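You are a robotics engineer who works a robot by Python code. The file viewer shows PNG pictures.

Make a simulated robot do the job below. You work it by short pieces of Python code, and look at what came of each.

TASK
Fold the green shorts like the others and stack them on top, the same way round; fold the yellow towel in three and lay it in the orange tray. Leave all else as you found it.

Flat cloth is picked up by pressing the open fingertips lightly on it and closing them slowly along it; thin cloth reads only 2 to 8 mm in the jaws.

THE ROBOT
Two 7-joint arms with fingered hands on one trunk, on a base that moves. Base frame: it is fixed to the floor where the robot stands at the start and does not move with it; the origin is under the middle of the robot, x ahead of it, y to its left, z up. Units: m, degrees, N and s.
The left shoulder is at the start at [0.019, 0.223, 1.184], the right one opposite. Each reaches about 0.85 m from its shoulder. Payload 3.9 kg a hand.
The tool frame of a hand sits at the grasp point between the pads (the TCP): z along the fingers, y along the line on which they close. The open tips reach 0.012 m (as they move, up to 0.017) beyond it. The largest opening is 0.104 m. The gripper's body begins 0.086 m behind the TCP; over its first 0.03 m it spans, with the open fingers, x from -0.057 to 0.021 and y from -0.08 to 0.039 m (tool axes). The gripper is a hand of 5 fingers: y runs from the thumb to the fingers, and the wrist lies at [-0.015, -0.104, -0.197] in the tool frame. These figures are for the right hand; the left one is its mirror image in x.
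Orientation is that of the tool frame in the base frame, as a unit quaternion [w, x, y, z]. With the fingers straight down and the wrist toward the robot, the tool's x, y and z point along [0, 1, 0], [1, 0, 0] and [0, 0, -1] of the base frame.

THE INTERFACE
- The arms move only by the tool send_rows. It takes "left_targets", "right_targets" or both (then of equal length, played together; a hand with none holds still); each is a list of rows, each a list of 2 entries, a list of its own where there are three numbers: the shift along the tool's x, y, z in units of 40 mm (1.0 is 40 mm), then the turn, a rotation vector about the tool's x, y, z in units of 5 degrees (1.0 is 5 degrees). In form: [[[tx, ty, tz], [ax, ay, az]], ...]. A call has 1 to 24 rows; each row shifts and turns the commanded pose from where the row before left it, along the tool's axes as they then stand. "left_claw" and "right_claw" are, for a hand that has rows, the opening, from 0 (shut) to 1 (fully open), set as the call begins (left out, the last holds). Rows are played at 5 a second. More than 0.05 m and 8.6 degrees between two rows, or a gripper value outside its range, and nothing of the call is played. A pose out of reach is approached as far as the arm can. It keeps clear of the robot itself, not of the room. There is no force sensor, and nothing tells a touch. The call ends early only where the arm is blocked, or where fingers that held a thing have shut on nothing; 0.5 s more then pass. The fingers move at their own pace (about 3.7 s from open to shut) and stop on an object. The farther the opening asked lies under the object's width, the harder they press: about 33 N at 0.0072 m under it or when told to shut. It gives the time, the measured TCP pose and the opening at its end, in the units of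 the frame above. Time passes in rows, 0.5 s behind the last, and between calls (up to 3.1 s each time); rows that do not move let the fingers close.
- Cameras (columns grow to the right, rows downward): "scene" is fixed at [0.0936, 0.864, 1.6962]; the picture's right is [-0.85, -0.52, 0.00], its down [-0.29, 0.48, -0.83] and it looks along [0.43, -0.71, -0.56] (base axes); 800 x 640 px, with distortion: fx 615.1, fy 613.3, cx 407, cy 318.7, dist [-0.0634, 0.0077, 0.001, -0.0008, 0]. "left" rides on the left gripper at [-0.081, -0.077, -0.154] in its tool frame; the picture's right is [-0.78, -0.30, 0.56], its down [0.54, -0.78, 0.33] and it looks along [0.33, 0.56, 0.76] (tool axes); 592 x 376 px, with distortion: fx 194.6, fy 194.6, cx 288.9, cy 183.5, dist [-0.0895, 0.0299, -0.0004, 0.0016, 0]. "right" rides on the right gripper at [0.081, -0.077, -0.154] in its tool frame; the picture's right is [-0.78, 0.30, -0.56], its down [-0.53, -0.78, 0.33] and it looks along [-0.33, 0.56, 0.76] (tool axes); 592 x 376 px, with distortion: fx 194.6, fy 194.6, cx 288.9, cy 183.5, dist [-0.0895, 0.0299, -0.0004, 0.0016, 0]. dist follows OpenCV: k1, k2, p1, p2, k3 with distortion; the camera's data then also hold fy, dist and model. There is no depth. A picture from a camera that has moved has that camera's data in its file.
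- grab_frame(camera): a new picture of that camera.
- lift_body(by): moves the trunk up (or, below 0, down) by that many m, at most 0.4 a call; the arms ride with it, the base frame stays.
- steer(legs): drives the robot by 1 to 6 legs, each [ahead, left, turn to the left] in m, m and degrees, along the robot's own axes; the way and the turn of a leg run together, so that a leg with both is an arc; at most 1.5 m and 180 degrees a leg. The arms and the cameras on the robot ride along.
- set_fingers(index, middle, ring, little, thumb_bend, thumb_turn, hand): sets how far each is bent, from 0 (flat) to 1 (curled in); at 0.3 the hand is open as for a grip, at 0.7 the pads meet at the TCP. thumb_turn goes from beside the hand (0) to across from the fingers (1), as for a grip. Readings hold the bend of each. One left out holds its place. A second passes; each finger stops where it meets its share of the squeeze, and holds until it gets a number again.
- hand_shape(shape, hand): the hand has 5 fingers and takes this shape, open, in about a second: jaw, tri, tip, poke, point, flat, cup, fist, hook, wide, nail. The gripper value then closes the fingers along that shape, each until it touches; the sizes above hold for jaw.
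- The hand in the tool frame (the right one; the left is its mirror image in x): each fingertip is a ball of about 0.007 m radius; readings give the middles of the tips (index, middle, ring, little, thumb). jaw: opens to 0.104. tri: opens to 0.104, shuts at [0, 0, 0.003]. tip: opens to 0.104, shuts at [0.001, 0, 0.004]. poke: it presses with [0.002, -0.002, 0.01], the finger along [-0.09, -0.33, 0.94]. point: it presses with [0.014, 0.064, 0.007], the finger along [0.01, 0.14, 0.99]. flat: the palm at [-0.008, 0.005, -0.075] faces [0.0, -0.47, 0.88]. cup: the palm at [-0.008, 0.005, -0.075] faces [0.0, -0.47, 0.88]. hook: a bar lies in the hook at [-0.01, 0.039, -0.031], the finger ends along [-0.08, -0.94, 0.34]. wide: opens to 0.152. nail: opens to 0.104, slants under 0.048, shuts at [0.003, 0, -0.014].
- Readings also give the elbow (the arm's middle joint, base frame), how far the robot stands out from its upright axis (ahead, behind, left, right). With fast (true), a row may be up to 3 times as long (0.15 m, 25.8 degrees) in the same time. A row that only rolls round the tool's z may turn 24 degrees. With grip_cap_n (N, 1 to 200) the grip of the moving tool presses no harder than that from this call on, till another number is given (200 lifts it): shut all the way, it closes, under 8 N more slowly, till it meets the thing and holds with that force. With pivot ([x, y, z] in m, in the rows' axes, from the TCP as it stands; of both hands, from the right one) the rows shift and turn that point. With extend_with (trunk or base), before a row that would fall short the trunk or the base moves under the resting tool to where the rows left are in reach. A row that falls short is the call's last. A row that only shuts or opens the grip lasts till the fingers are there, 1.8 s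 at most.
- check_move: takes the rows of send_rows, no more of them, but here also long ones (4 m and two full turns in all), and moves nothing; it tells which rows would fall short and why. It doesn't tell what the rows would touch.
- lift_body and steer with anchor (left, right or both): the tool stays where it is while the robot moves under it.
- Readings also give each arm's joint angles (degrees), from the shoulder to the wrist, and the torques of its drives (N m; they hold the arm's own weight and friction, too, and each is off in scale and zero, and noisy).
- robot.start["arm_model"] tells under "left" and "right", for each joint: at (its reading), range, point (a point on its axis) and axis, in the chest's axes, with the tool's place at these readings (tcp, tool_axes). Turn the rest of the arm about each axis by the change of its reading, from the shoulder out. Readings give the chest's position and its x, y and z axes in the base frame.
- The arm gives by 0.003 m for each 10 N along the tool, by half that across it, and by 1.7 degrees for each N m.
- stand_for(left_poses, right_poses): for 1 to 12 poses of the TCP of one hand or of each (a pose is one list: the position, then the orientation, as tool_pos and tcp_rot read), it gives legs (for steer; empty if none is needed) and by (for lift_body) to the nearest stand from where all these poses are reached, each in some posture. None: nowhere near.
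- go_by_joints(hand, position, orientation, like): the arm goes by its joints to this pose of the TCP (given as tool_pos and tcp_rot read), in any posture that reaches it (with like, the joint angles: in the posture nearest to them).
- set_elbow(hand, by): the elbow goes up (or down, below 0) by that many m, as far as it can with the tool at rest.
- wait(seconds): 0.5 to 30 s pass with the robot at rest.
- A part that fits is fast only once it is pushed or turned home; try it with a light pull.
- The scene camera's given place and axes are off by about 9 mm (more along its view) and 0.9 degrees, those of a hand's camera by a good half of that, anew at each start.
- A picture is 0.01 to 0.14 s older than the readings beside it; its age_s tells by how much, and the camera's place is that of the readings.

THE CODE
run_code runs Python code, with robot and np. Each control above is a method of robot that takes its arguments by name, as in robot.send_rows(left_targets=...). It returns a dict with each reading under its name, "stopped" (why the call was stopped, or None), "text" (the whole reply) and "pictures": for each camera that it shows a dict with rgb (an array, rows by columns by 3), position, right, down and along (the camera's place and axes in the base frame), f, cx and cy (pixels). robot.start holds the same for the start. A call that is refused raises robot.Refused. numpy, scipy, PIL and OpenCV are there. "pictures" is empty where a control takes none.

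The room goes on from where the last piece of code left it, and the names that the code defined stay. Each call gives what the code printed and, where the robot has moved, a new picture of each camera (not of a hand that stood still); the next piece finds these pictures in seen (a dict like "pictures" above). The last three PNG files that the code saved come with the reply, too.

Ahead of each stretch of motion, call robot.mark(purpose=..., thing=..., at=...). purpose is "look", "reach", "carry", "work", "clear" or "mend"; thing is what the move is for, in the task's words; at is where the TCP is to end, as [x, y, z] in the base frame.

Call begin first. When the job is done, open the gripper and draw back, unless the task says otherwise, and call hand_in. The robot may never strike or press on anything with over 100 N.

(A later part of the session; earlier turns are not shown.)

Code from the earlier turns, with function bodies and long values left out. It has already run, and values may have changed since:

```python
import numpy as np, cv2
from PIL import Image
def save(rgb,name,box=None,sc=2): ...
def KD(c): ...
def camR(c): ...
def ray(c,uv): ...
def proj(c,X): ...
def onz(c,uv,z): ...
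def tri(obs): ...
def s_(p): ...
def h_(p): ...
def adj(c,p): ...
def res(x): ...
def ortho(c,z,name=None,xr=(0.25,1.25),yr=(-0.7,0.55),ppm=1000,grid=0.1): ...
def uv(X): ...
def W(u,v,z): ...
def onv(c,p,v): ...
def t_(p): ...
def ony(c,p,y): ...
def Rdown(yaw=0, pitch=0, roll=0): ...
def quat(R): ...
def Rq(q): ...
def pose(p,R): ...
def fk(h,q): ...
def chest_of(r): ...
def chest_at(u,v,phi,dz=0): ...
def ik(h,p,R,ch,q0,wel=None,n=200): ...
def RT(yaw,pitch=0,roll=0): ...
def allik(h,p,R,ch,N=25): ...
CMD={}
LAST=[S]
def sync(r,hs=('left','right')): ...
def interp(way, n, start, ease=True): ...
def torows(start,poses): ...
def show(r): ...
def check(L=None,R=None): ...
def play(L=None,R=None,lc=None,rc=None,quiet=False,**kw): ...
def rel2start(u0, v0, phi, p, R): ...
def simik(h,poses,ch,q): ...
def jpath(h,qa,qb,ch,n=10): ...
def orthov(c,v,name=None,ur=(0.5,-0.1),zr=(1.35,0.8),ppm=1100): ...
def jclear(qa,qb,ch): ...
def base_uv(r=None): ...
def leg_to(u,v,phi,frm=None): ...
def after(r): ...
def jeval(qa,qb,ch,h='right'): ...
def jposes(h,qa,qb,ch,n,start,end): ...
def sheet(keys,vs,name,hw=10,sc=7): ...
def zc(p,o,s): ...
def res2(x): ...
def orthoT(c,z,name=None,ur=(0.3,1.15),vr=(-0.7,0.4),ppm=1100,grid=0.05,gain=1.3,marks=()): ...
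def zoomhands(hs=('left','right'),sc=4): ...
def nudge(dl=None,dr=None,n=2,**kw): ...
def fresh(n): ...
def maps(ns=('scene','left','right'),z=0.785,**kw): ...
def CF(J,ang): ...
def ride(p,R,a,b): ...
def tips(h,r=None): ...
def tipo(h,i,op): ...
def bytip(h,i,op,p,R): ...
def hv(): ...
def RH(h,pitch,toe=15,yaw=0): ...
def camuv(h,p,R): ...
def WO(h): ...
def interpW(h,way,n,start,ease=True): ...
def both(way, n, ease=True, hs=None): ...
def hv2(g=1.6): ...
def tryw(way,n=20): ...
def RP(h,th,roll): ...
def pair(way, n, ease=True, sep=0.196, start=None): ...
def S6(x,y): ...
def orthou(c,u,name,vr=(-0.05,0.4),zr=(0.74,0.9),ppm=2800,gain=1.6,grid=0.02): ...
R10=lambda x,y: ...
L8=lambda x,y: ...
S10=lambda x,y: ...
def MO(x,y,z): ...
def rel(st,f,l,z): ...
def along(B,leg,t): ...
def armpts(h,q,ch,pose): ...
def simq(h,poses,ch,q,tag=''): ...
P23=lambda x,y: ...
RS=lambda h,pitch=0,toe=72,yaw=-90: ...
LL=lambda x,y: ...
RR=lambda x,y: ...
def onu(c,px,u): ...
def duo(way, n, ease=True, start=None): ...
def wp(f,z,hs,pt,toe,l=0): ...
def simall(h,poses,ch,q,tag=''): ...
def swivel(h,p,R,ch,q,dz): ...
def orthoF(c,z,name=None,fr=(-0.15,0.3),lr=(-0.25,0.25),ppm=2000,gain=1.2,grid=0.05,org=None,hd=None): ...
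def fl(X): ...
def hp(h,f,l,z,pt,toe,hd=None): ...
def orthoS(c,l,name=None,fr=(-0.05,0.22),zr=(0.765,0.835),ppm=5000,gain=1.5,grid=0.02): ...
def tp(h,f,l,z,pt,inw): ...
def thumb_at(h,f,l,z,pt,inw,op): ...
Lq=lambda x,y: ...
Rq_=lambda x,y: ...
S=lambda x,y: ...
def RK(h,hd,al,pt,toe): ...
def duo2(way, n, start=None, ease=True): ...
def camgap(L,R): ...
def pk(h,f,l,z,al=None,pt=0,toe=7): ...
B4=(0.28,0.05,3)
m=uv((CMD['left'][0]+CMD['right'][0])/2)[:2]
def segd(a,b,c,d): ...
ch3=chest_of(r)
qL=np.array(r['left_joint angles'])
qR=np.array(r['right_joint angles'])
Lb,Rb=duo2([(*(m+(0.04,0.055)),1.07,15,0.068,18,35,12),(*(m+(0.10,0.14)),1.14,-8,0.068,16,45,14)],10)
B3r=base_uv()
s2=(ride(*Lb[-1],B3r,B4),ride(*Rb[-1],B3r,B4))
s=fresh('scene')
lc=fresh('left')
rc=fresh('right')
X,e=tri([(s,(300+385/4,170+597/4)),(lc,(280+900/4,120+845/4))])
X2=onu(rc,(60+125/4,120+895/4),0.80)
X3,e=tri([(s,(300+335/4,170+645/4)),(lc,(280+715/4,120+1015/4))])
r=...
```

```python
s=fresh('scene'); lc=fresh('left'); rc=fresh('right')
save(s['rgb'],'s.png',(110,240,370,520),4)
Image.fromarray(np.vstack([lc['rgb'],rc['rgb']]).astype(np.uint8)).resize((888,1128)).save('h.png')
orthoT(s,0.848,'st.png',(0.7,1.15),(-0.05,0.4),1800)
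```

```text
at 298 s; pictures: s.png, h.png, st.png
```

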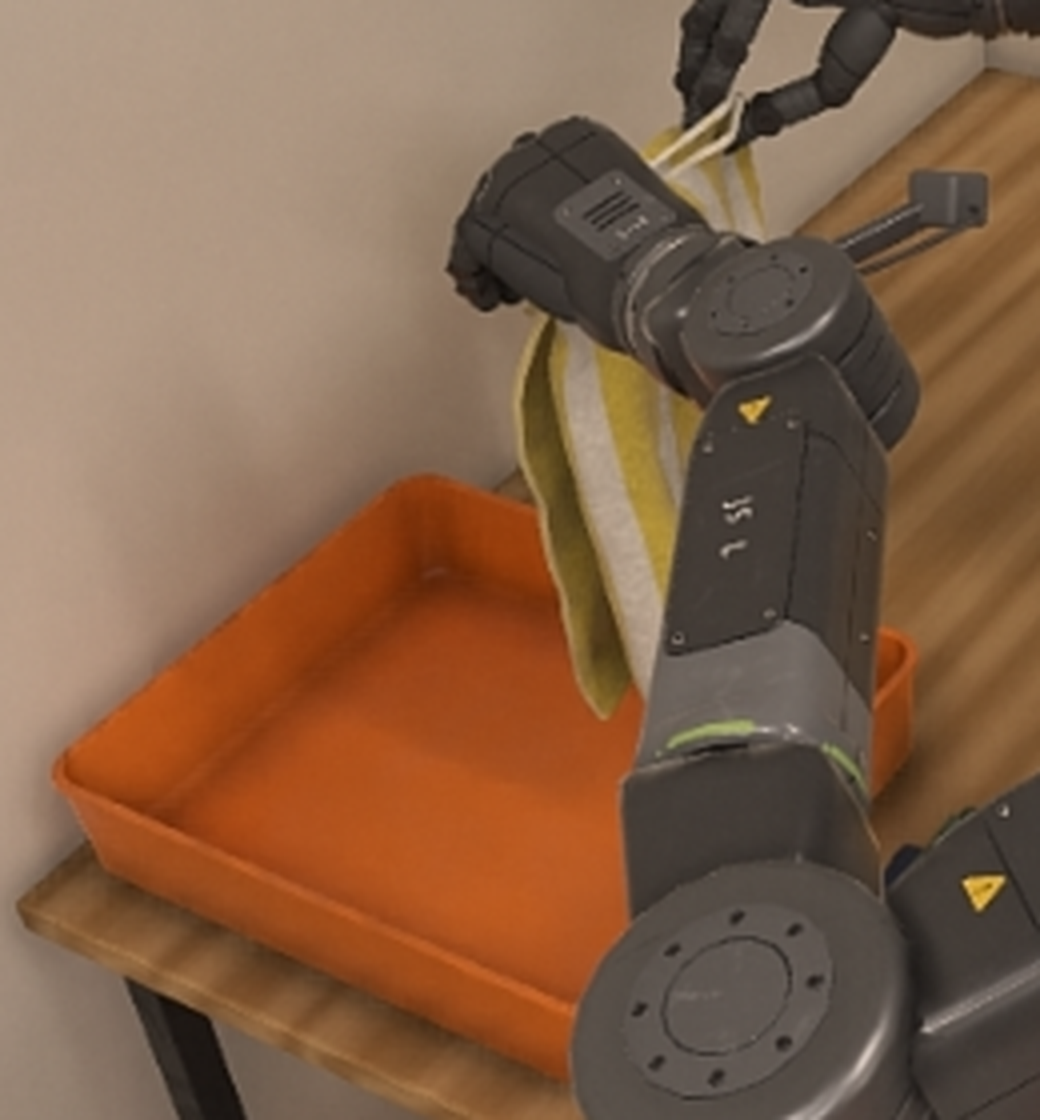

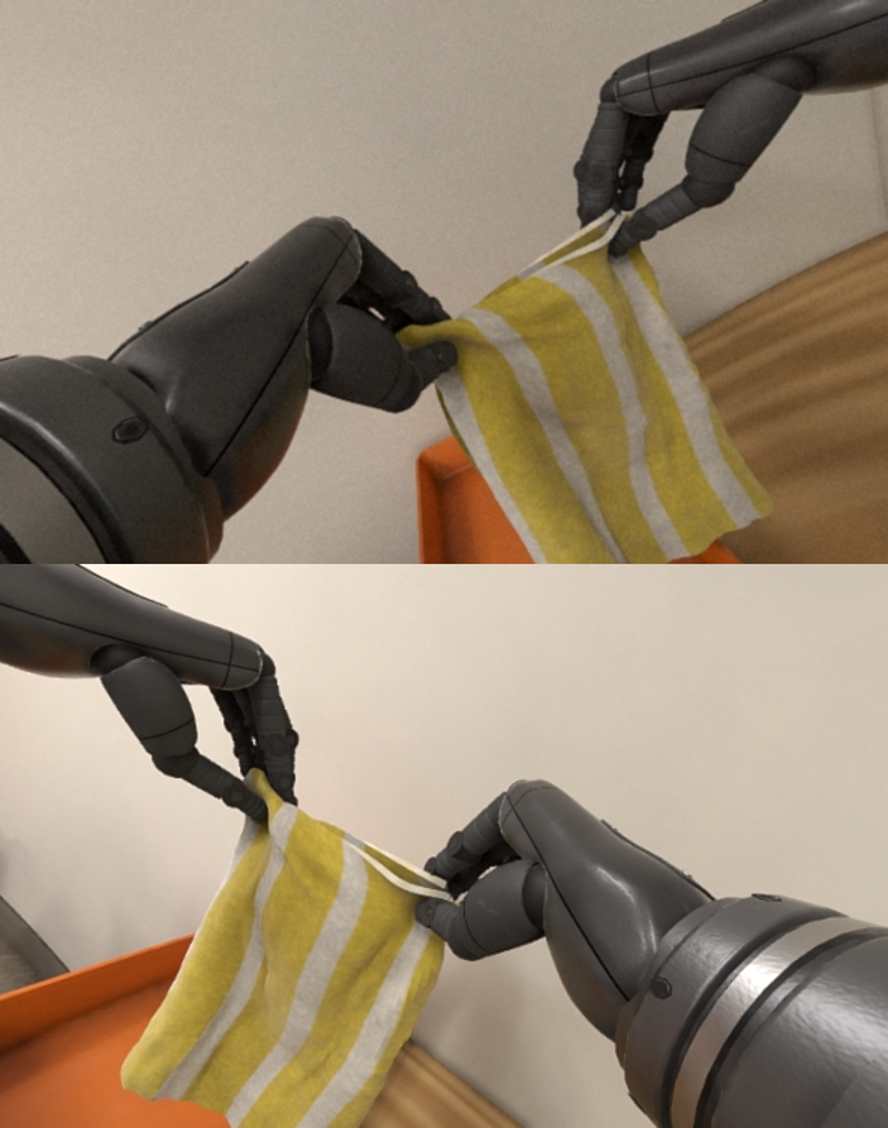

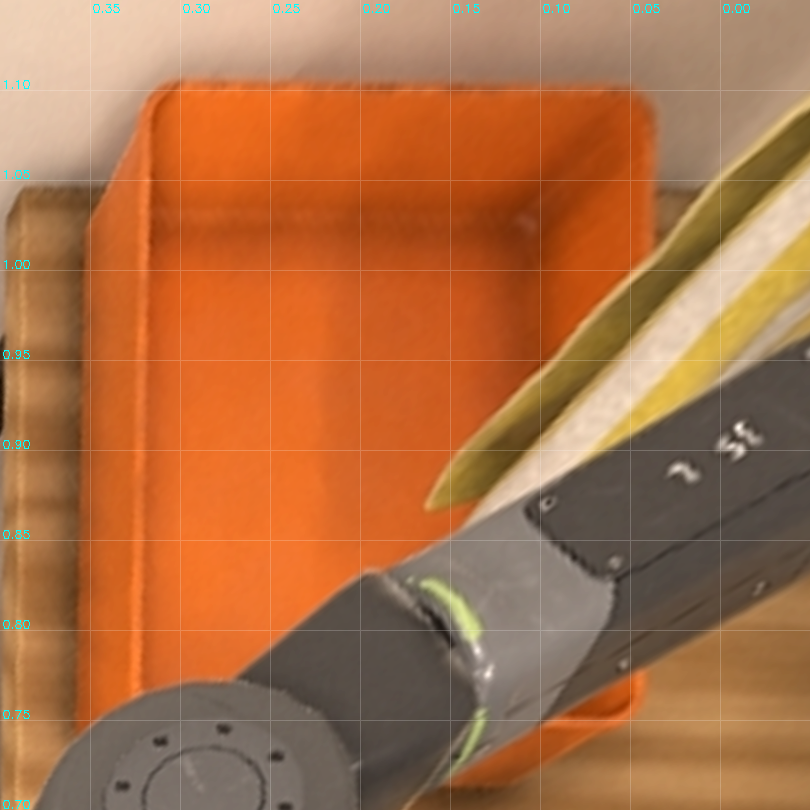

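```python
r=LAST[0]; ch4=chest_of(r); qL=np.array(r['left_joint angles']); qR=np.array(r['right_joint angles'])
L3,R3=duo2([(0.93,0.175,1.15,3,0.068,15,50,14),(1.02,0.19,1.135,0,0.068,15,56,14),(1.055,0.19,1.085,0,0.068,15,60,14)],14)
print(camgap(L3,R3)); a=simall('left',L3,ch4,qL); b=simall('right',R3,ch4,qR)
L4,R4=duo2([(1.04,0.19,1.055,0,0.068,15,58,14),(0.99,0.19,1.015,0,0.068,16,50,13),(0.9,0.19,0.93,0,0.068,18,30,10),(0.82,0.19,0.82,0,0.068,20,3,7)],16,(L3[-1],R3[-1]))
a=simall('left',L4,ch4,a,'lay'); b=simall('right',R4,ch4,b,'lay'); print(camgap(L4,R4))
if check(L3,R3):
    r=play(L3,R3)
```

```text
0.148
 left [66, 22, -57, 37, 2, 23, 64] err 0.0 elbow [0.56 0.39 1.13] minv [0.56 0.39 1.13] wrist [0.86 0.37 1.09] q6 [-41.  23.] q4 [ 37. 115.]
 right [58, -6, -28, 38, 0, 4, 28] err 0.0 elbow [ 0.59 -0.11  1.09] minv [ 0.52 -0.28  1.03] wrist [0.86 0.01 1.09] q6 [-46.   4.] q4 [ 38. 109.]
lay left [87, 36, -131, 81, 44, -11, 71] err 0.0 elbow [0.55 0.47 1.21] minv [0.56 0.4  1.12] wrist [0.73 0.33 1.01] q6 [-12.  22.] q4 [39. 82.]
lay right [33, -1, -40, 73, 11, -59, 25] err 0.0 elbow [ 0.49 -0.15  0.98] minv [ 0.5  -0.16  0.98] wrist [0.73 0.05 1.01] q6 [-59.   3.] q4 [41. 78.]
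0.079
every row is in reach
t 301.7 base [0.2727, 0.0799, 9.3] chest [0.2487, 0.0759, 1.2456]
left uvz [1.0555, 0.2582, 1.0855] err mm [0.5, 0.3, 0.5] [0.0, -0.1, 0.1] open 0.0 elbow [0.5608 0.3958 1.128 ] 
   q [65.9, 22.8, -58.4, 38.3, 4.4, 22.3, 62.6] tq [19.79, 1.8, 4.89, 3.54, 0.71, 0.68, -0.2]
right uvz [1.0562, 0.1224, 1.0851] err mm [1.2, 0.6, 0.1] [0.0, 0.0, 0.2] open 0.0 elbow [ 0.5847 -0.1169  1.088 ] 
   q [58.1, -6.1, -28.2, 38.9, -0.1, 4.0, 27.9] tq [22.98, -3.56, 2.3, 6.5, 0.2, 1.35, 0.09]
at 302 s; pictures: scene, right, left
```

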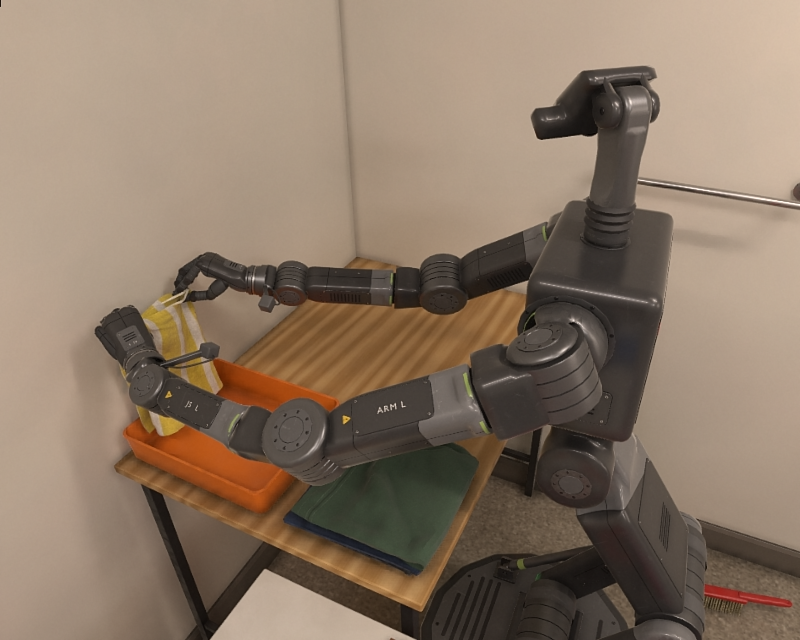

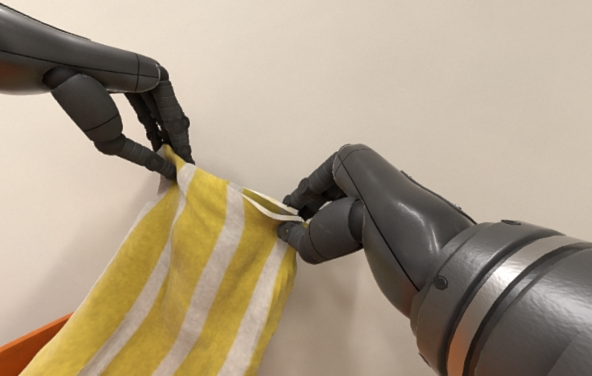

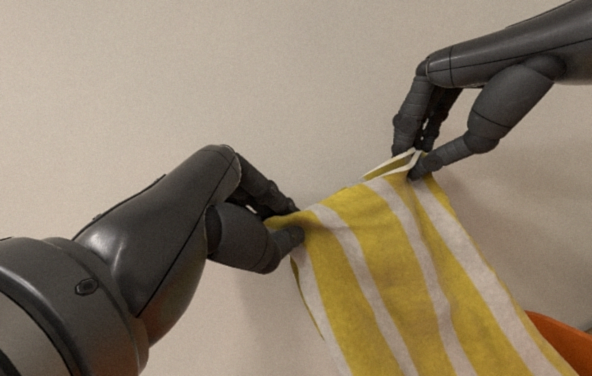

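```python
s=fresh('scene'); lc=fresh('left'); rc=fresh('right')
save(s['rgb'],'s.png',(90,270,290,480),5)
Image.fromarray(np.vstack([lc['rgb'],rc['rgb']]).astype(np.uint8)).resize((888,1128)).save('h.png')
orthoT(s,0.81,'st.png',(0.85,1.2),(-0.05,0.4),2000)
```

```text
at 305 s; pictures: s.png, h.png, st.png
```

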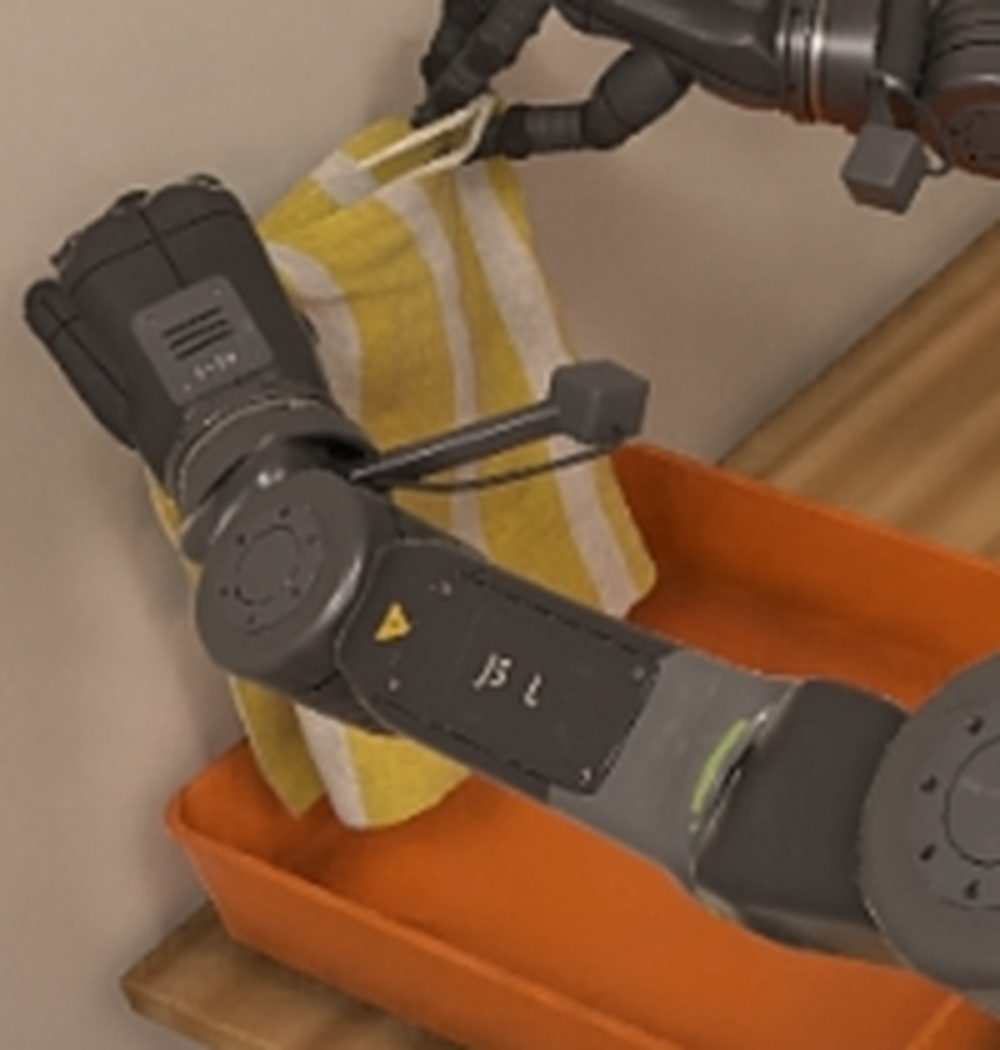

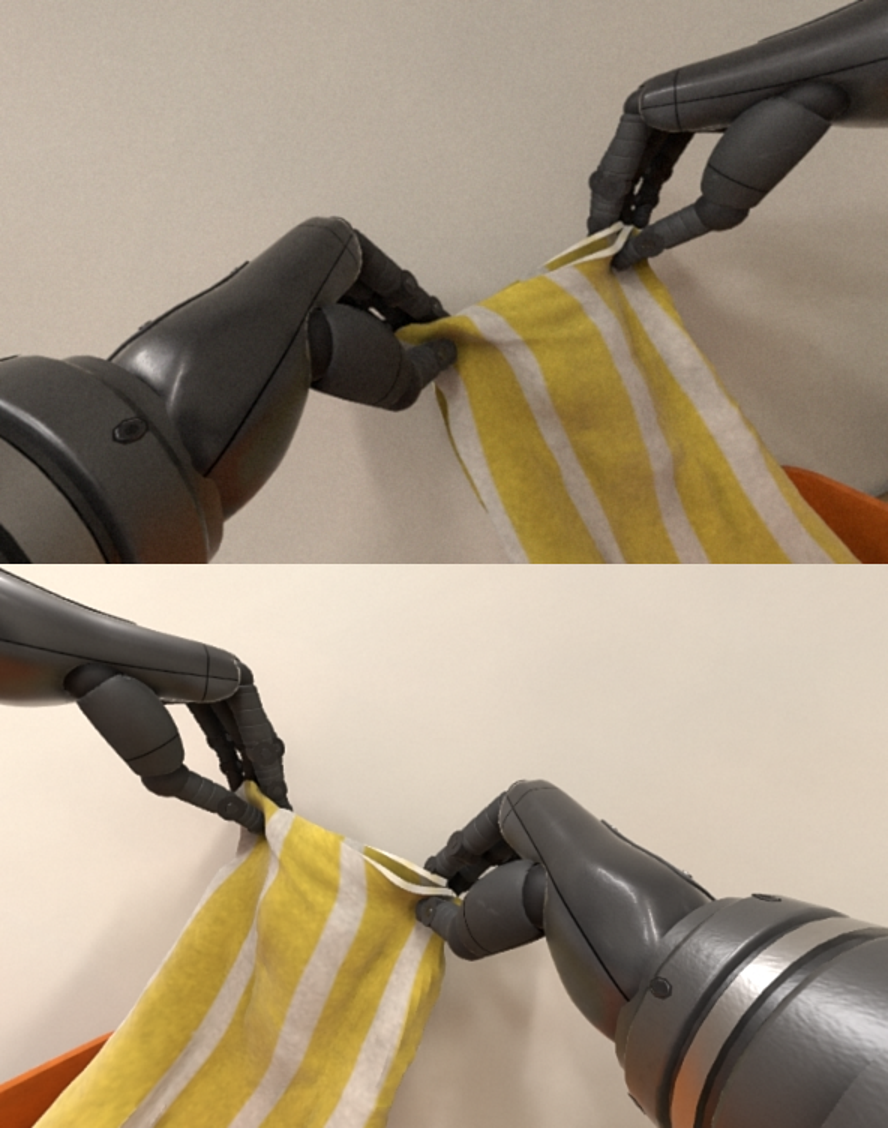

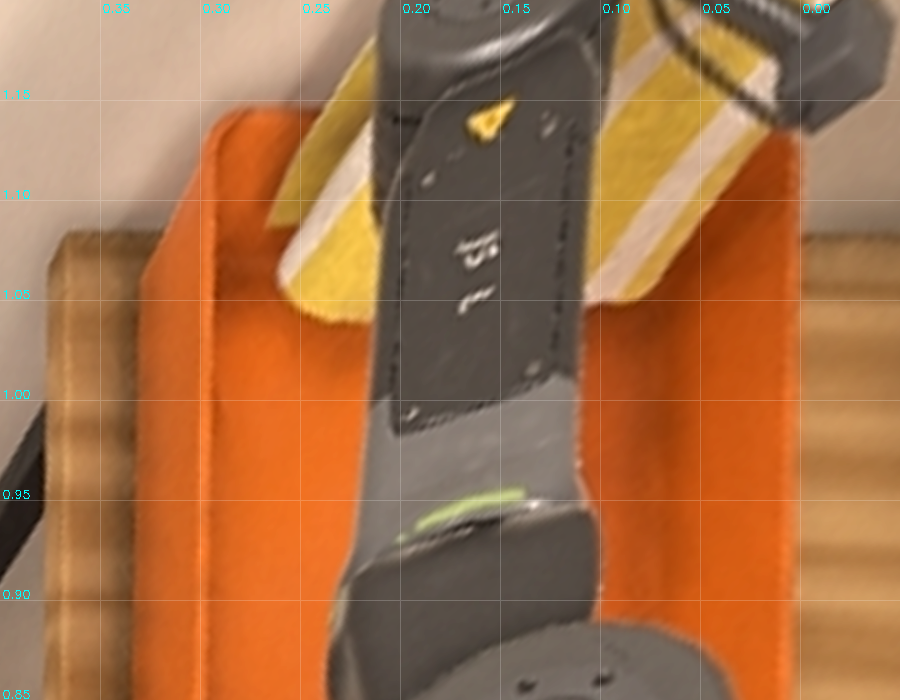

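```python
r=LAST[0]; ch4=chest_of(r); qL=np.array(r['left_joint angles']); qR=np.array(r['right_joint angles'])
L4,R4=duo2([(1.048,0.192,1.06,0,0.068,15,59,14),(1.01,0.193,1.035,0,0.068,15,54,13),(0.95,0.193,0.985,0,0.068,16,43,12),(0.885,0.193,0.915,0,0.068,18,26,10),(0.835,0.193,0.845,0,0.068,20,7,8)],18)
a=simall('left',L4,ch4,qL,'lay'); b=simall('right',R4,ch4,qR,'lay'); print(camgap(L4,R4))
robot.mark(purpose='carry',thing='yellow towel',at=[float(x) for x in W(0.815,0.26,0.81)])
if check(L4,R4):
    r=play(L4,R4)
```

```text
lay left [86, 39, -126, 82, 45, -11, 66] err 0.0 elbow [0.54 0.48 1.21] minv [0.56 0.4  1.12] wrist [0.73 0.34 1.02] q6 [-12.  23.] q4 [38. 83.]
lay right [33, -1, -36, 75, 10, -58, 23] err 0.0 elbow [ 0.49 -0.14  0.98] minv [ 0.49 -0.15  0.98] wrist [0.73 0.04 1.02] q6 [-58.   4.] q4 [40. 79.]
0.091
every row is in reach
t 309.2 base [0.2727, 0.0799, 9.3] chest [0.2474, 0.0758, 1.2458]
left uvz [0.8348, 0.2605, 0.8459] err mm [-0.1, -0.6, 0.9] [-0.4, -0.0, 0.2] open 0.0 elbow [0.5374 0.4749 1.222 ] 
   q [87.9, 38.3, -129.5, 81.8, 37.1, -8.8, 76.4] tq [16.26, 1.97, 4.81, -1.31, 0.09, -0.23, -0.32]
right uvz [0.8357, 0.1256, 0.8453] err mm [0.7, 0.7, 0.3] [0.1, -0.1, -0.0] open 0.0 elbow [ 0.5099 -0.166   0.991 ] 
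   q [36.9, 2.8, -44.7, 74.6, 13.5, -56.6, 30.4] tq [15.65, -2.58, 3.6, 5.73, -0.5, 0.27, -0.04]
at 309 s; pictures: scene, right, left
```

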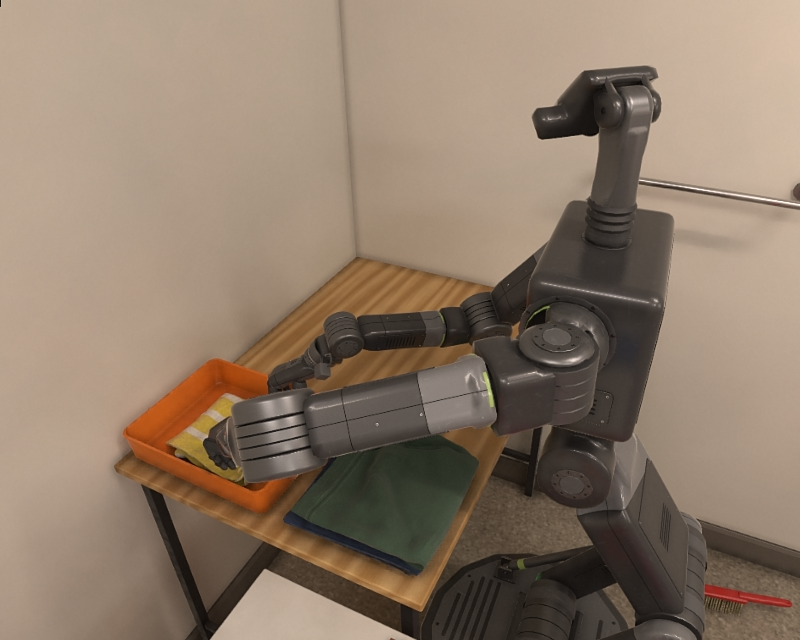

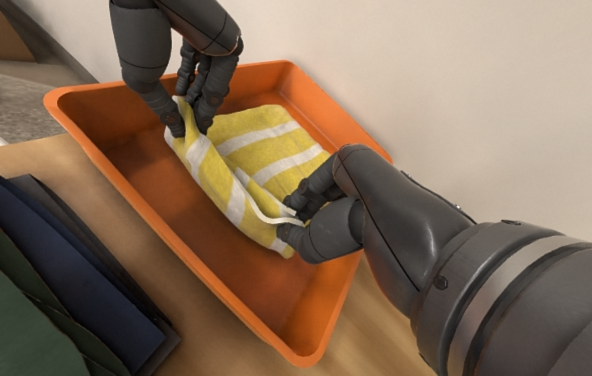

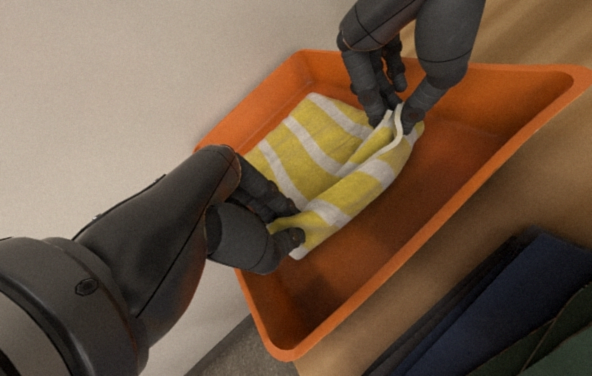

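```python
s=fresh('scene'); lc=fresh('left'); rc=fresh('right')
ims=[orthoT(c,0.797,None,(0.72,1.13),(0.0,0.36),1400,gain=g) for c,g in ((s,1.3),(lc,1.4),(rc,1.1))]
Image.fromarray(np.hstack(ims)).save('o.png')
save(lc['rgb'],'l.png',(220,60,450,280),4.5)
save(rc['rgb'],'r.png',(140,70,370,280),4.5)
```

```text
at 309 s; pictures: o.png, l.png, r.png
```

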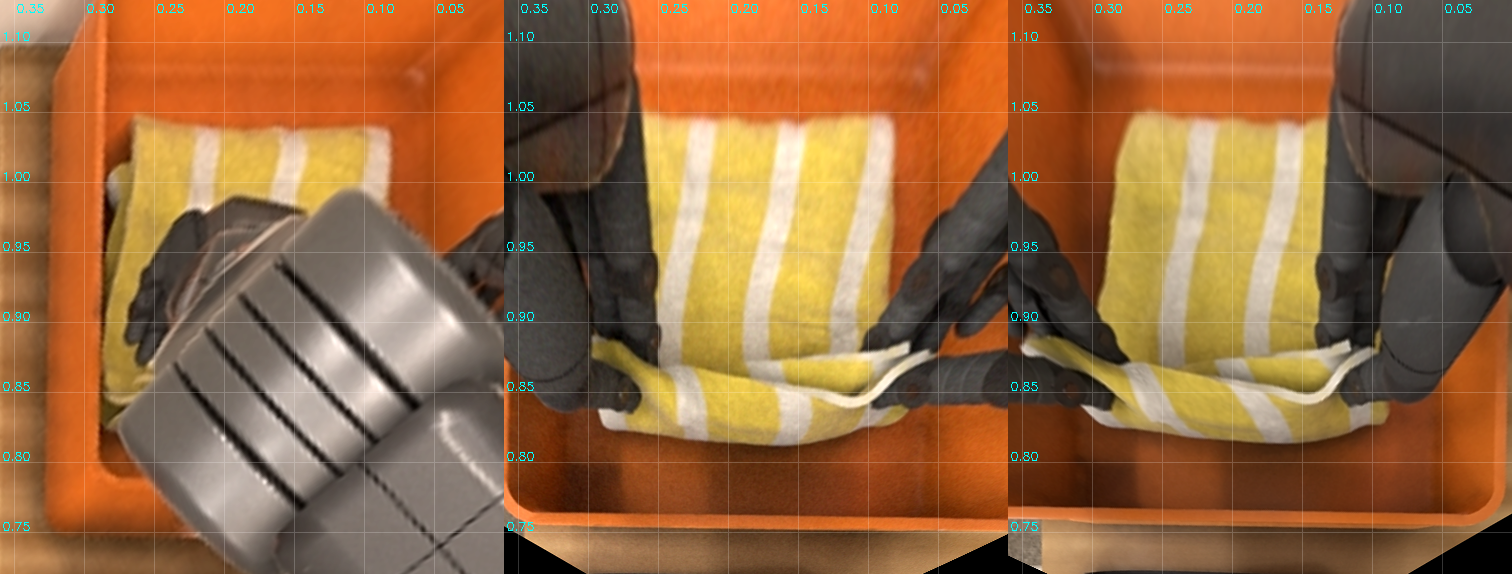

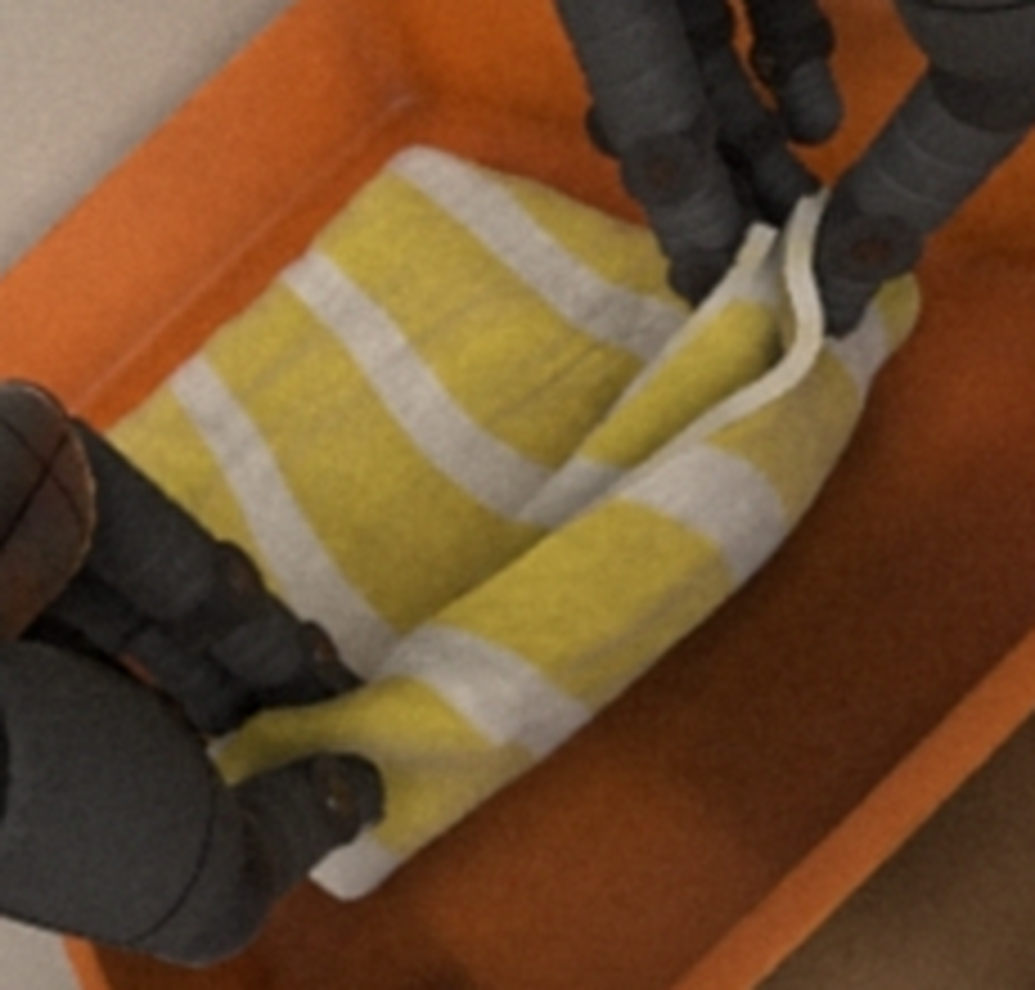

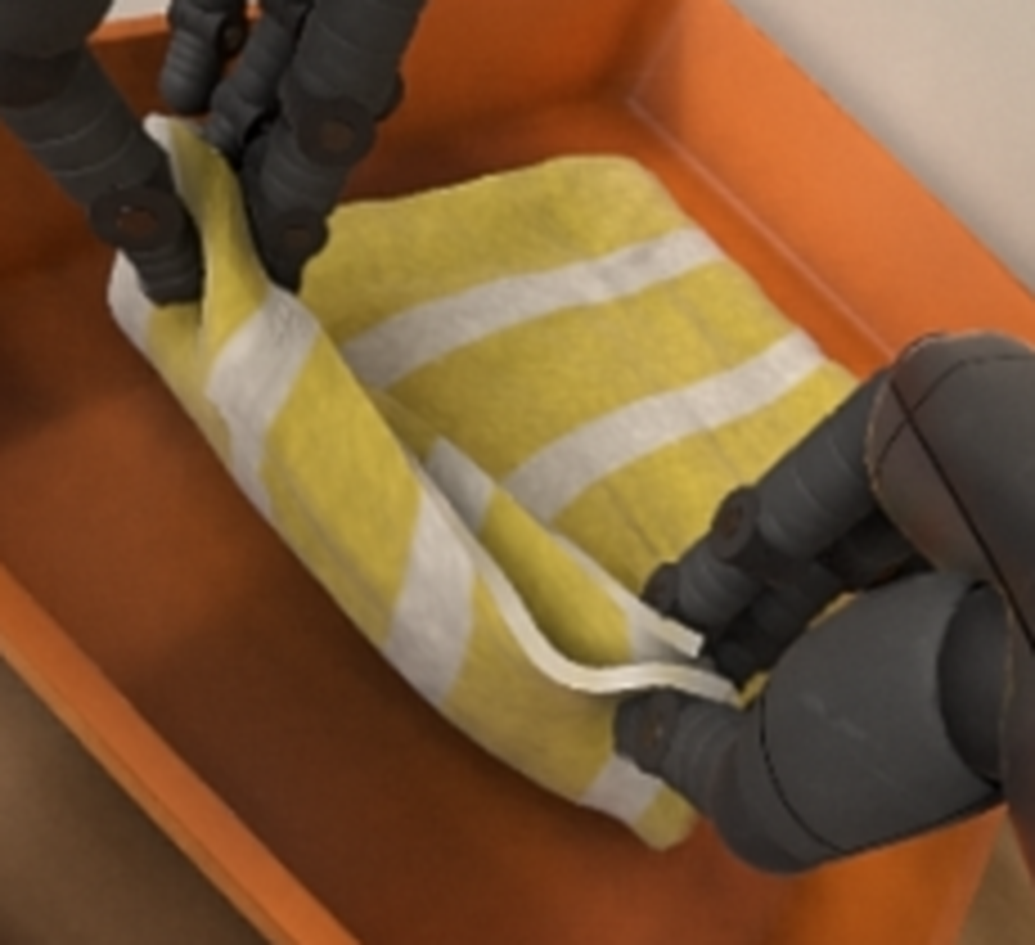

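```python
r=LAST[0]; ch4=chest_of(r); qL=np.array(r['left_joint angles']); qR=np.array(r['right_joint angles']); B=base_uv()
for dz in (0.0,-0.02):
    ch=chest_at(*B,dz); print('dz',dz,np.round(uv(ch[0]),3),np.round(uv(ch4[0]),3))
    a=simall('left',[CMD['left']],ch,qL,'anch'); b=simall('right',[CMD['right']],ch,qR,'anch')
    L5,R5=duo2([(0.825,0.19,0.93,0,0.068,19,18,10),(0.805,0.188,1.02,0,0.068,17,32,12),(0.80,0.188,1.085,0,0.068,16,40,13)],10)
    a=simall('left',L5,ch,a,'up'); b=simall('right',R5,ch,b,'up'); print(camgap(L5,R5))
    L6,R6=duo2([(0.812,0.188,1.058,0,0.068,16,40,13),(0.85,0.188,1.02,0,0.068,16,38,12),(0.915,0.188,0.955,0,0.068,16,34,11),(0.98,0.188,0.88,0,0.068,17,29,10),(1.03,0.188,0.815,0,0.068,18,24,9)],18,(L5[-1],R5[-1]))
    a=simall('left',L6,ch,a,'lay'); b=simall('right',R6,ch,b,'lay'); print(camgap(L6,R6))
# tray floor corners from hand cameras
for nm,pl,pr in (('far right floor',(220+408/4.5,60+100/4.5),None),('far left floor',None,(140+630/4.5,70+100/4.5))):
    c,px=(lc,pl) if pl else (rc,pr); print(nm,[np.round(uv(onz(c,px,z)),3) for z in (0.785,0.79)])
print('near right floor',uv(onz(rc,(283,330),0.785)),'near left floor',uv(onz(lc,(287,322),0.785)))
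```

```text
dz 0.0 [0.261 0.047 1.185] [0.254 0.048 1.246]
anch left [102, 38, -138, 90, 44, -10, 76] err 0.0 elbow [0.54 0.48 1.22] minv [0.54 0.48 1.22] wrist [0.73 0.34 1.02] q6 [-10. -10.] q4 [90. 90.]
anch right [41, 4, -43, 84, 15, -67, 31] err 0.0 elbow [ 0.53 -0.17  0.94] minv [ 0.53 -0.17  0.94] wrist [0.73 0.04 1.02] q6 [-67. -67.] q4 [84. 84.]
up left [100, 69, -104, 121, 15, -22, 88] err 0.0 elbow [0.41 0.58 1.2 ] minv [0.53 0.49 1.22] wrist [0.62 0.37 1.16] q6 [-22. -11.] q4 [ 93. 121.]
up right [42, 6, -39, 118, 1, -72, 38] err 0.0 elbow [ 0.53 -0.18  0.94] minv [ 0.52 -0.19  0.93] wrist [0.62 0.01 1.16] q6 [-72. -68.] q4 [ 87. 118.]
0.097
lay left [71, 7, -111, 7, 4, 26, 103] err 6.6 elbow [0.59 0.31 1.06] minv [0.59 0.31 1.06] wrist [0.87 0.35 0.95] q6 [-21.  26.] q4 [  7. 119.]
lay right [66, -13, -36, 7, 51, -10, -15] err 11.6 elbow [ 0.6  -0.07  1.06] minv [ 0.52 -0.19  0.93] wrist [0.87 0.02 0.95] q6 [-69. -10.] q4 [  7. 117.]
0.115
dz -0.02 [0.261 0.047 1.165] [0.254 0.048 1.246]
anch left [107, 38, -141, 92, 46, -9, 77] err 0.0 elbow [0.54 0.48 1.22] minv [0.54 0.48 1.22] wrist [0.73 0.34 1.02] q6 [-9. -9.] q4 [92. 92.]
anch right [42, 4, -42, 86, 16, -70, 31] err 0.0 elbow [ 0.54 -0.17  0.92] minv [ 0.54 -0.17  0.92] wrist [0.73 0.04 1.02] q6 [-70. -70.] q4 [86. 86.]
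up left [108, 69, -109, 121, 19, -22, 87] err 0.0 elbow [0.41 0.58 1.2 ] minv [0.53 0.49 1.22] wrist [0.62 0.37 1.16] q6 [-22. -11.] q4 [ 94. 121.]
up right [45, 5, -38, 118, 3, -75, 38] err 0.0 elbow [ 0.55 -0.18  0.94] minv [ 0.53 -0.19  0.92] wrist [0.62 0.01 1.16] q6 [-75. -71.] q4 [ 89. 118.]
0.097
lay left [73, 7, -117, 7, 7, 28, 106] err 1.7 elbow [0.59 0.31 1.05] minv [0.59 0.31 1.05] wrist [0.88 0.35 0.95] q6 [-21.  28.] q4 [  7. 120.]
lay right [68, -13, -37, 7, 50, -12, -13] err 5.2 elbow [ 0.6  -0.07  1.05] minv [ 0.54 -0.19  0.92] wrist [0.87 0.02 0.95] q6 [-72. -12.] q4 [  7. 117.]
0.115
far right floor [array([1.092, 0.051, 0.785]), array([1.083, 0.056, 0.79 ])]
far left floor [array([1.105, 0.305, 0.785]), array([1.096, 0.302, 0.79 ])]
near right floor [0.7735 0.049  0.785 ] near left floor [0.7882 0.3386 0.785 ]
at 309 s; pictures: none, as the robot has not moved
```

```python
ch=chest_at(*B,-0.02)
L5,R5=duo2([(0.825,0.19,0.93,0,0.068,19,18,10),(0.808,0.189,1.02,0,0.068,16,32,11),(0.805,0.189,1.085,0,0.068,14,42,11)],11)
a=simall('left',L5,ch4,qL,'up'); b=simall('right',R5,ch4,qR,'up'); print(camgap(L5,R5))
a=simall('left',L5[-1:],ch,a,'anch'); b=simall('right',R5[-1:],ch,b,'anch')
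L6,R6=duo2([(0.817,0.189,1.058,0,0.068,14,42,11),(0.855,0.189,1.02,0,0.068,14,40,10),(0.915,0.189,0.955,0,0.068,13,37,9),(0.98,0.189,0.88,0,0.068,13,33,8),(1.03,0.189,0.815,0,0.068,13,30,7)],18,(L5[-1],R5[-1]))
a=simall('left',L6,ch,a,'lay'); b=simall('right',R6,ch,b,'lay'); print(camgap(L6,R6))
robot.mark(purpose='mend',thing='yellow towel',at=[float(x) for x in L6[-1][0]])
if check(L5,R5):
    r=play(L5,R5)
```

```text
up left [73, 67, -87, 119, -4, -27, 95] err 0.0 elbow [0.41 0.57 1.2 ] minv [0.53 0.49 1.22] wrist [0.62 0.36 1.16] q6 [-27. -11.] q4 [ 85. 119.]
up right [31, 6, -41, 114, -10, -61, 40] err 0.0 elbow [ 0.49 -0.18  0.97] minv [ 0.49 -0.19  0.98] wrist [0.62 0.02 1.16] q6 [-61. -57.] q4 [ 78. 114.]
0.096
anch left [91, 69, -90, 122, 19, -29, 81] err 0.0 elbow [0.41 0.58 1.16] minv [0.41 0.58 1.16] wrist [0.62 0.36 1.16] q6 [-29. -29.] q4 [122. 122.]
anch right [42, 2, -38, 117, -5, -74, 36] err 0.0 elbow [ 0.54 -0.16  0.93] minv [ 0.54 -0.16  0.93] wrist [0.62 0.02 1.16] q6 [-74. -74.] q4 [117. 117.]
lay left [71, 18, -97, 32, 7, 7, 87] err 0.0 elbow [0.58 0.37 1.05] minv [0.58 0.37 1.05] wrist [0.86 0.34 0.93] q6 [-28.   7.] q4 [ 32. 121.]
lay right [62, -13, -35, 16, -8, -10, 42] err 0.0 elbow [ 0.59 -0.07  1.02] minv [ 0.53 -0.17  0.92] wrist [0.86 0.04 0.93] q6 [-72. -10.] q4 [ 16. 116.]
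0.083
every row is in reach
t 312.6 base [0.2727, 0.0799, 9.3] chest [0.2463, 0.0759, 1.2452]
left uvz [0.8048, 0.2567, 1.0856] err mm [-0.1, -0.3, 0.6] [0.1, 0.3, -0.3] open 0.0 elbow [0.4071 0.5708 1.199 ] 
   q [71.0, 66.7, -83.9, 118.3, -1.4, -25.9, 91.4] tq [11.2, 2.95, 7.68, 1.64, -0.28, 0.14, -0.2]
right uvz [0.8058, 0.1212, 1.0847] err mm [0.7, 0.3, -0.3] [-0.1, 0.2, 0.2] open 0.0 elbow [ 0.5189 -0.2213  1.003 ] 
   q [39.3, 12.8, -49.8, 113.3, -9.1, -63.0, 51.9] tq [14.91, -3.74, 4.01, 4.42, -0.73, 0.98, 0.02]
at 313 s; pictures: scene, right, left
```

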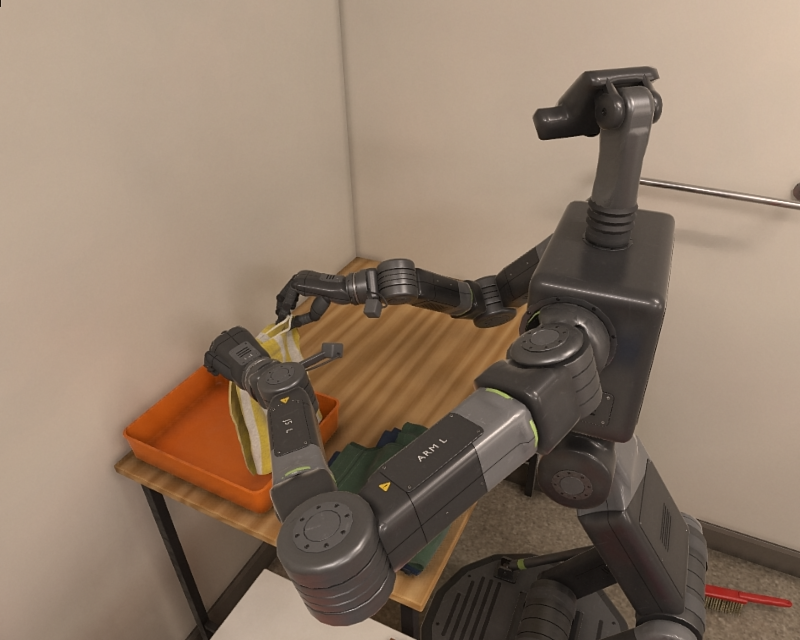

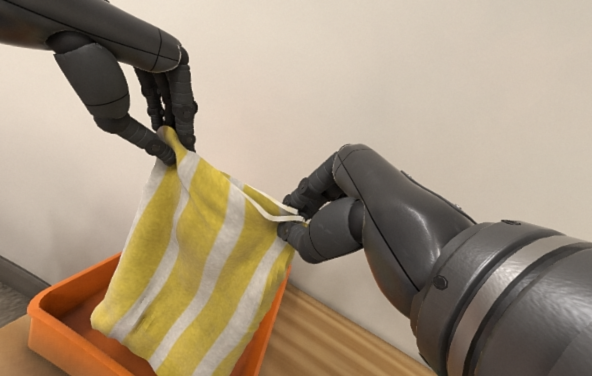

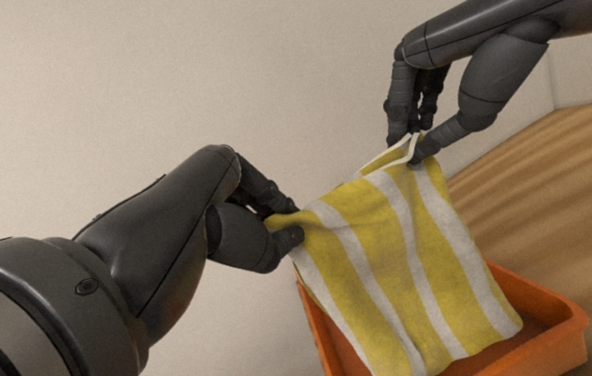

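```python
s=fresh('scene'); lc=fresh('left'); rc=fresh('right')
save(s['rgb'],'s.png',(190,300,360,520),4.5)
Image.fromarray(np.vstack([lc['rgb'],rc['rgb']]).astype(np.uint8)).resize((1036,1316)).save('h.png')
r=LAST[0]; qL=np.array(r['left_joint angles']); qR=np.array(r['right_joint angles'])
ch=chest_at(*B,-0.04)
a=simall('left',[CMD['left']],ch,qL,'anch'); b=simall('right',[CMD['right']],ch,qR,'anch')
L6,R6=duo2([(0.817,0.189,1.058,0,0.068,14,42,11),(0.855,0.189,1.02,0,0.068,14,40,10),(0.915,0.189,0.955,0,0.068,13,37,9),(0.98,0.189,0.88,0,0.068,13,33,8),(1.03,0.189,0.815,0,0.068,13,31,7)],18)
for i in (5,9,13,18):
    simall('left',L6[:i],ch,a,'lay'); simall('right',R6[:i],ch,b,'lay')
```

```text
anch left [91, 69, -87, 122, 26, -30, 75] err 0.0 elbow [0.41 0.58 1.14] minv [0.41 0.58 1.14] wrist [0.62 0.36 1.16] q6 [-30. -30.] q4 [122. 122.]
anch right [52, 9, -45, 117, 0, -77, 47] err 0.0 elbow [ 0.57 -0.19  0.95] minv [ 0.57 -0.19  0.95] wrist [0.62 0.02 1.16] q6 [-77. -77.] q4 [117. 117.]
lay left [83, 61, -87, 110, 17, -26, 79] err 0.0 elbow [0.45 0.56 1.12] minv [0.45 0.56 1.12] wrist [0.67 0.35 1.1 ] q6 [-29. -26.] q4 [110. 121.]
lay right [49, 10, -46, 106, -1, -65, 48] err 0.0 elbow [ 0.56 -0.2   0.93] minv [ 0.56 -0.2   0.93] wrist [0.67 0.02 1.1 ] q6 [-75. -65.] q4 [106. 116.]
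lay left [78, 50, -88, 93, 13, -21, 79] err 0.0 elbow [0.49 0.52 1.09] minv [0.49 0.52 1.09] wrist [0.73 0.35 1.04] q6 [-29. -21.] q4 [ 93. 121.]
lay right [49, 8, -47, 88, -2, -52, 48] err 0.0 elbow [ 0.56 -0.19  0.93] minv [ 0.56 -0.2   0.93] wrist [0.73 0.03 1.04] q6 [-75. -52.] q4 [ 88. 116.]
lay left [76, 38, -93, 70, 15, -11, 78] err 0.0 elbow [0.54 0.47 1.07] minv [0.54 0.47 1.07] wrist [0.8  0.34 0.99] q6 [-29. -11.] q4 [ 70. 121.]
lay right [53, 4, -48, 65, -1, -38, 48] err 0.0 elbow [ 0.58 -0.16  0.95] minv [ 0.56 -0.2   0.93] wrist [0.8  0.04 0.99] q6 [-75. -38.] q4 [ 65. 116.]
lay left [74, 21, -99, 38, 17, 4, 80] err 0.0 elbow [0.58 0.39 1.04] minv [0.58 0.39 1.04] wrist [0.85 0.34 0.93] q6 [-29.   4.] q4 [ 38. 121.]
lay right [61, -8, -48, 28, -3, -17, 49] err 0.0 elbow [ 0.59 -0.1   0.99] minv [ 0.56 -0.2   0.93] wrist [0.85 0.04 0.93] q6 [-75. -17.] q4 [ 28. 116.]
at 314 s; pictures: s.png, h.png
```

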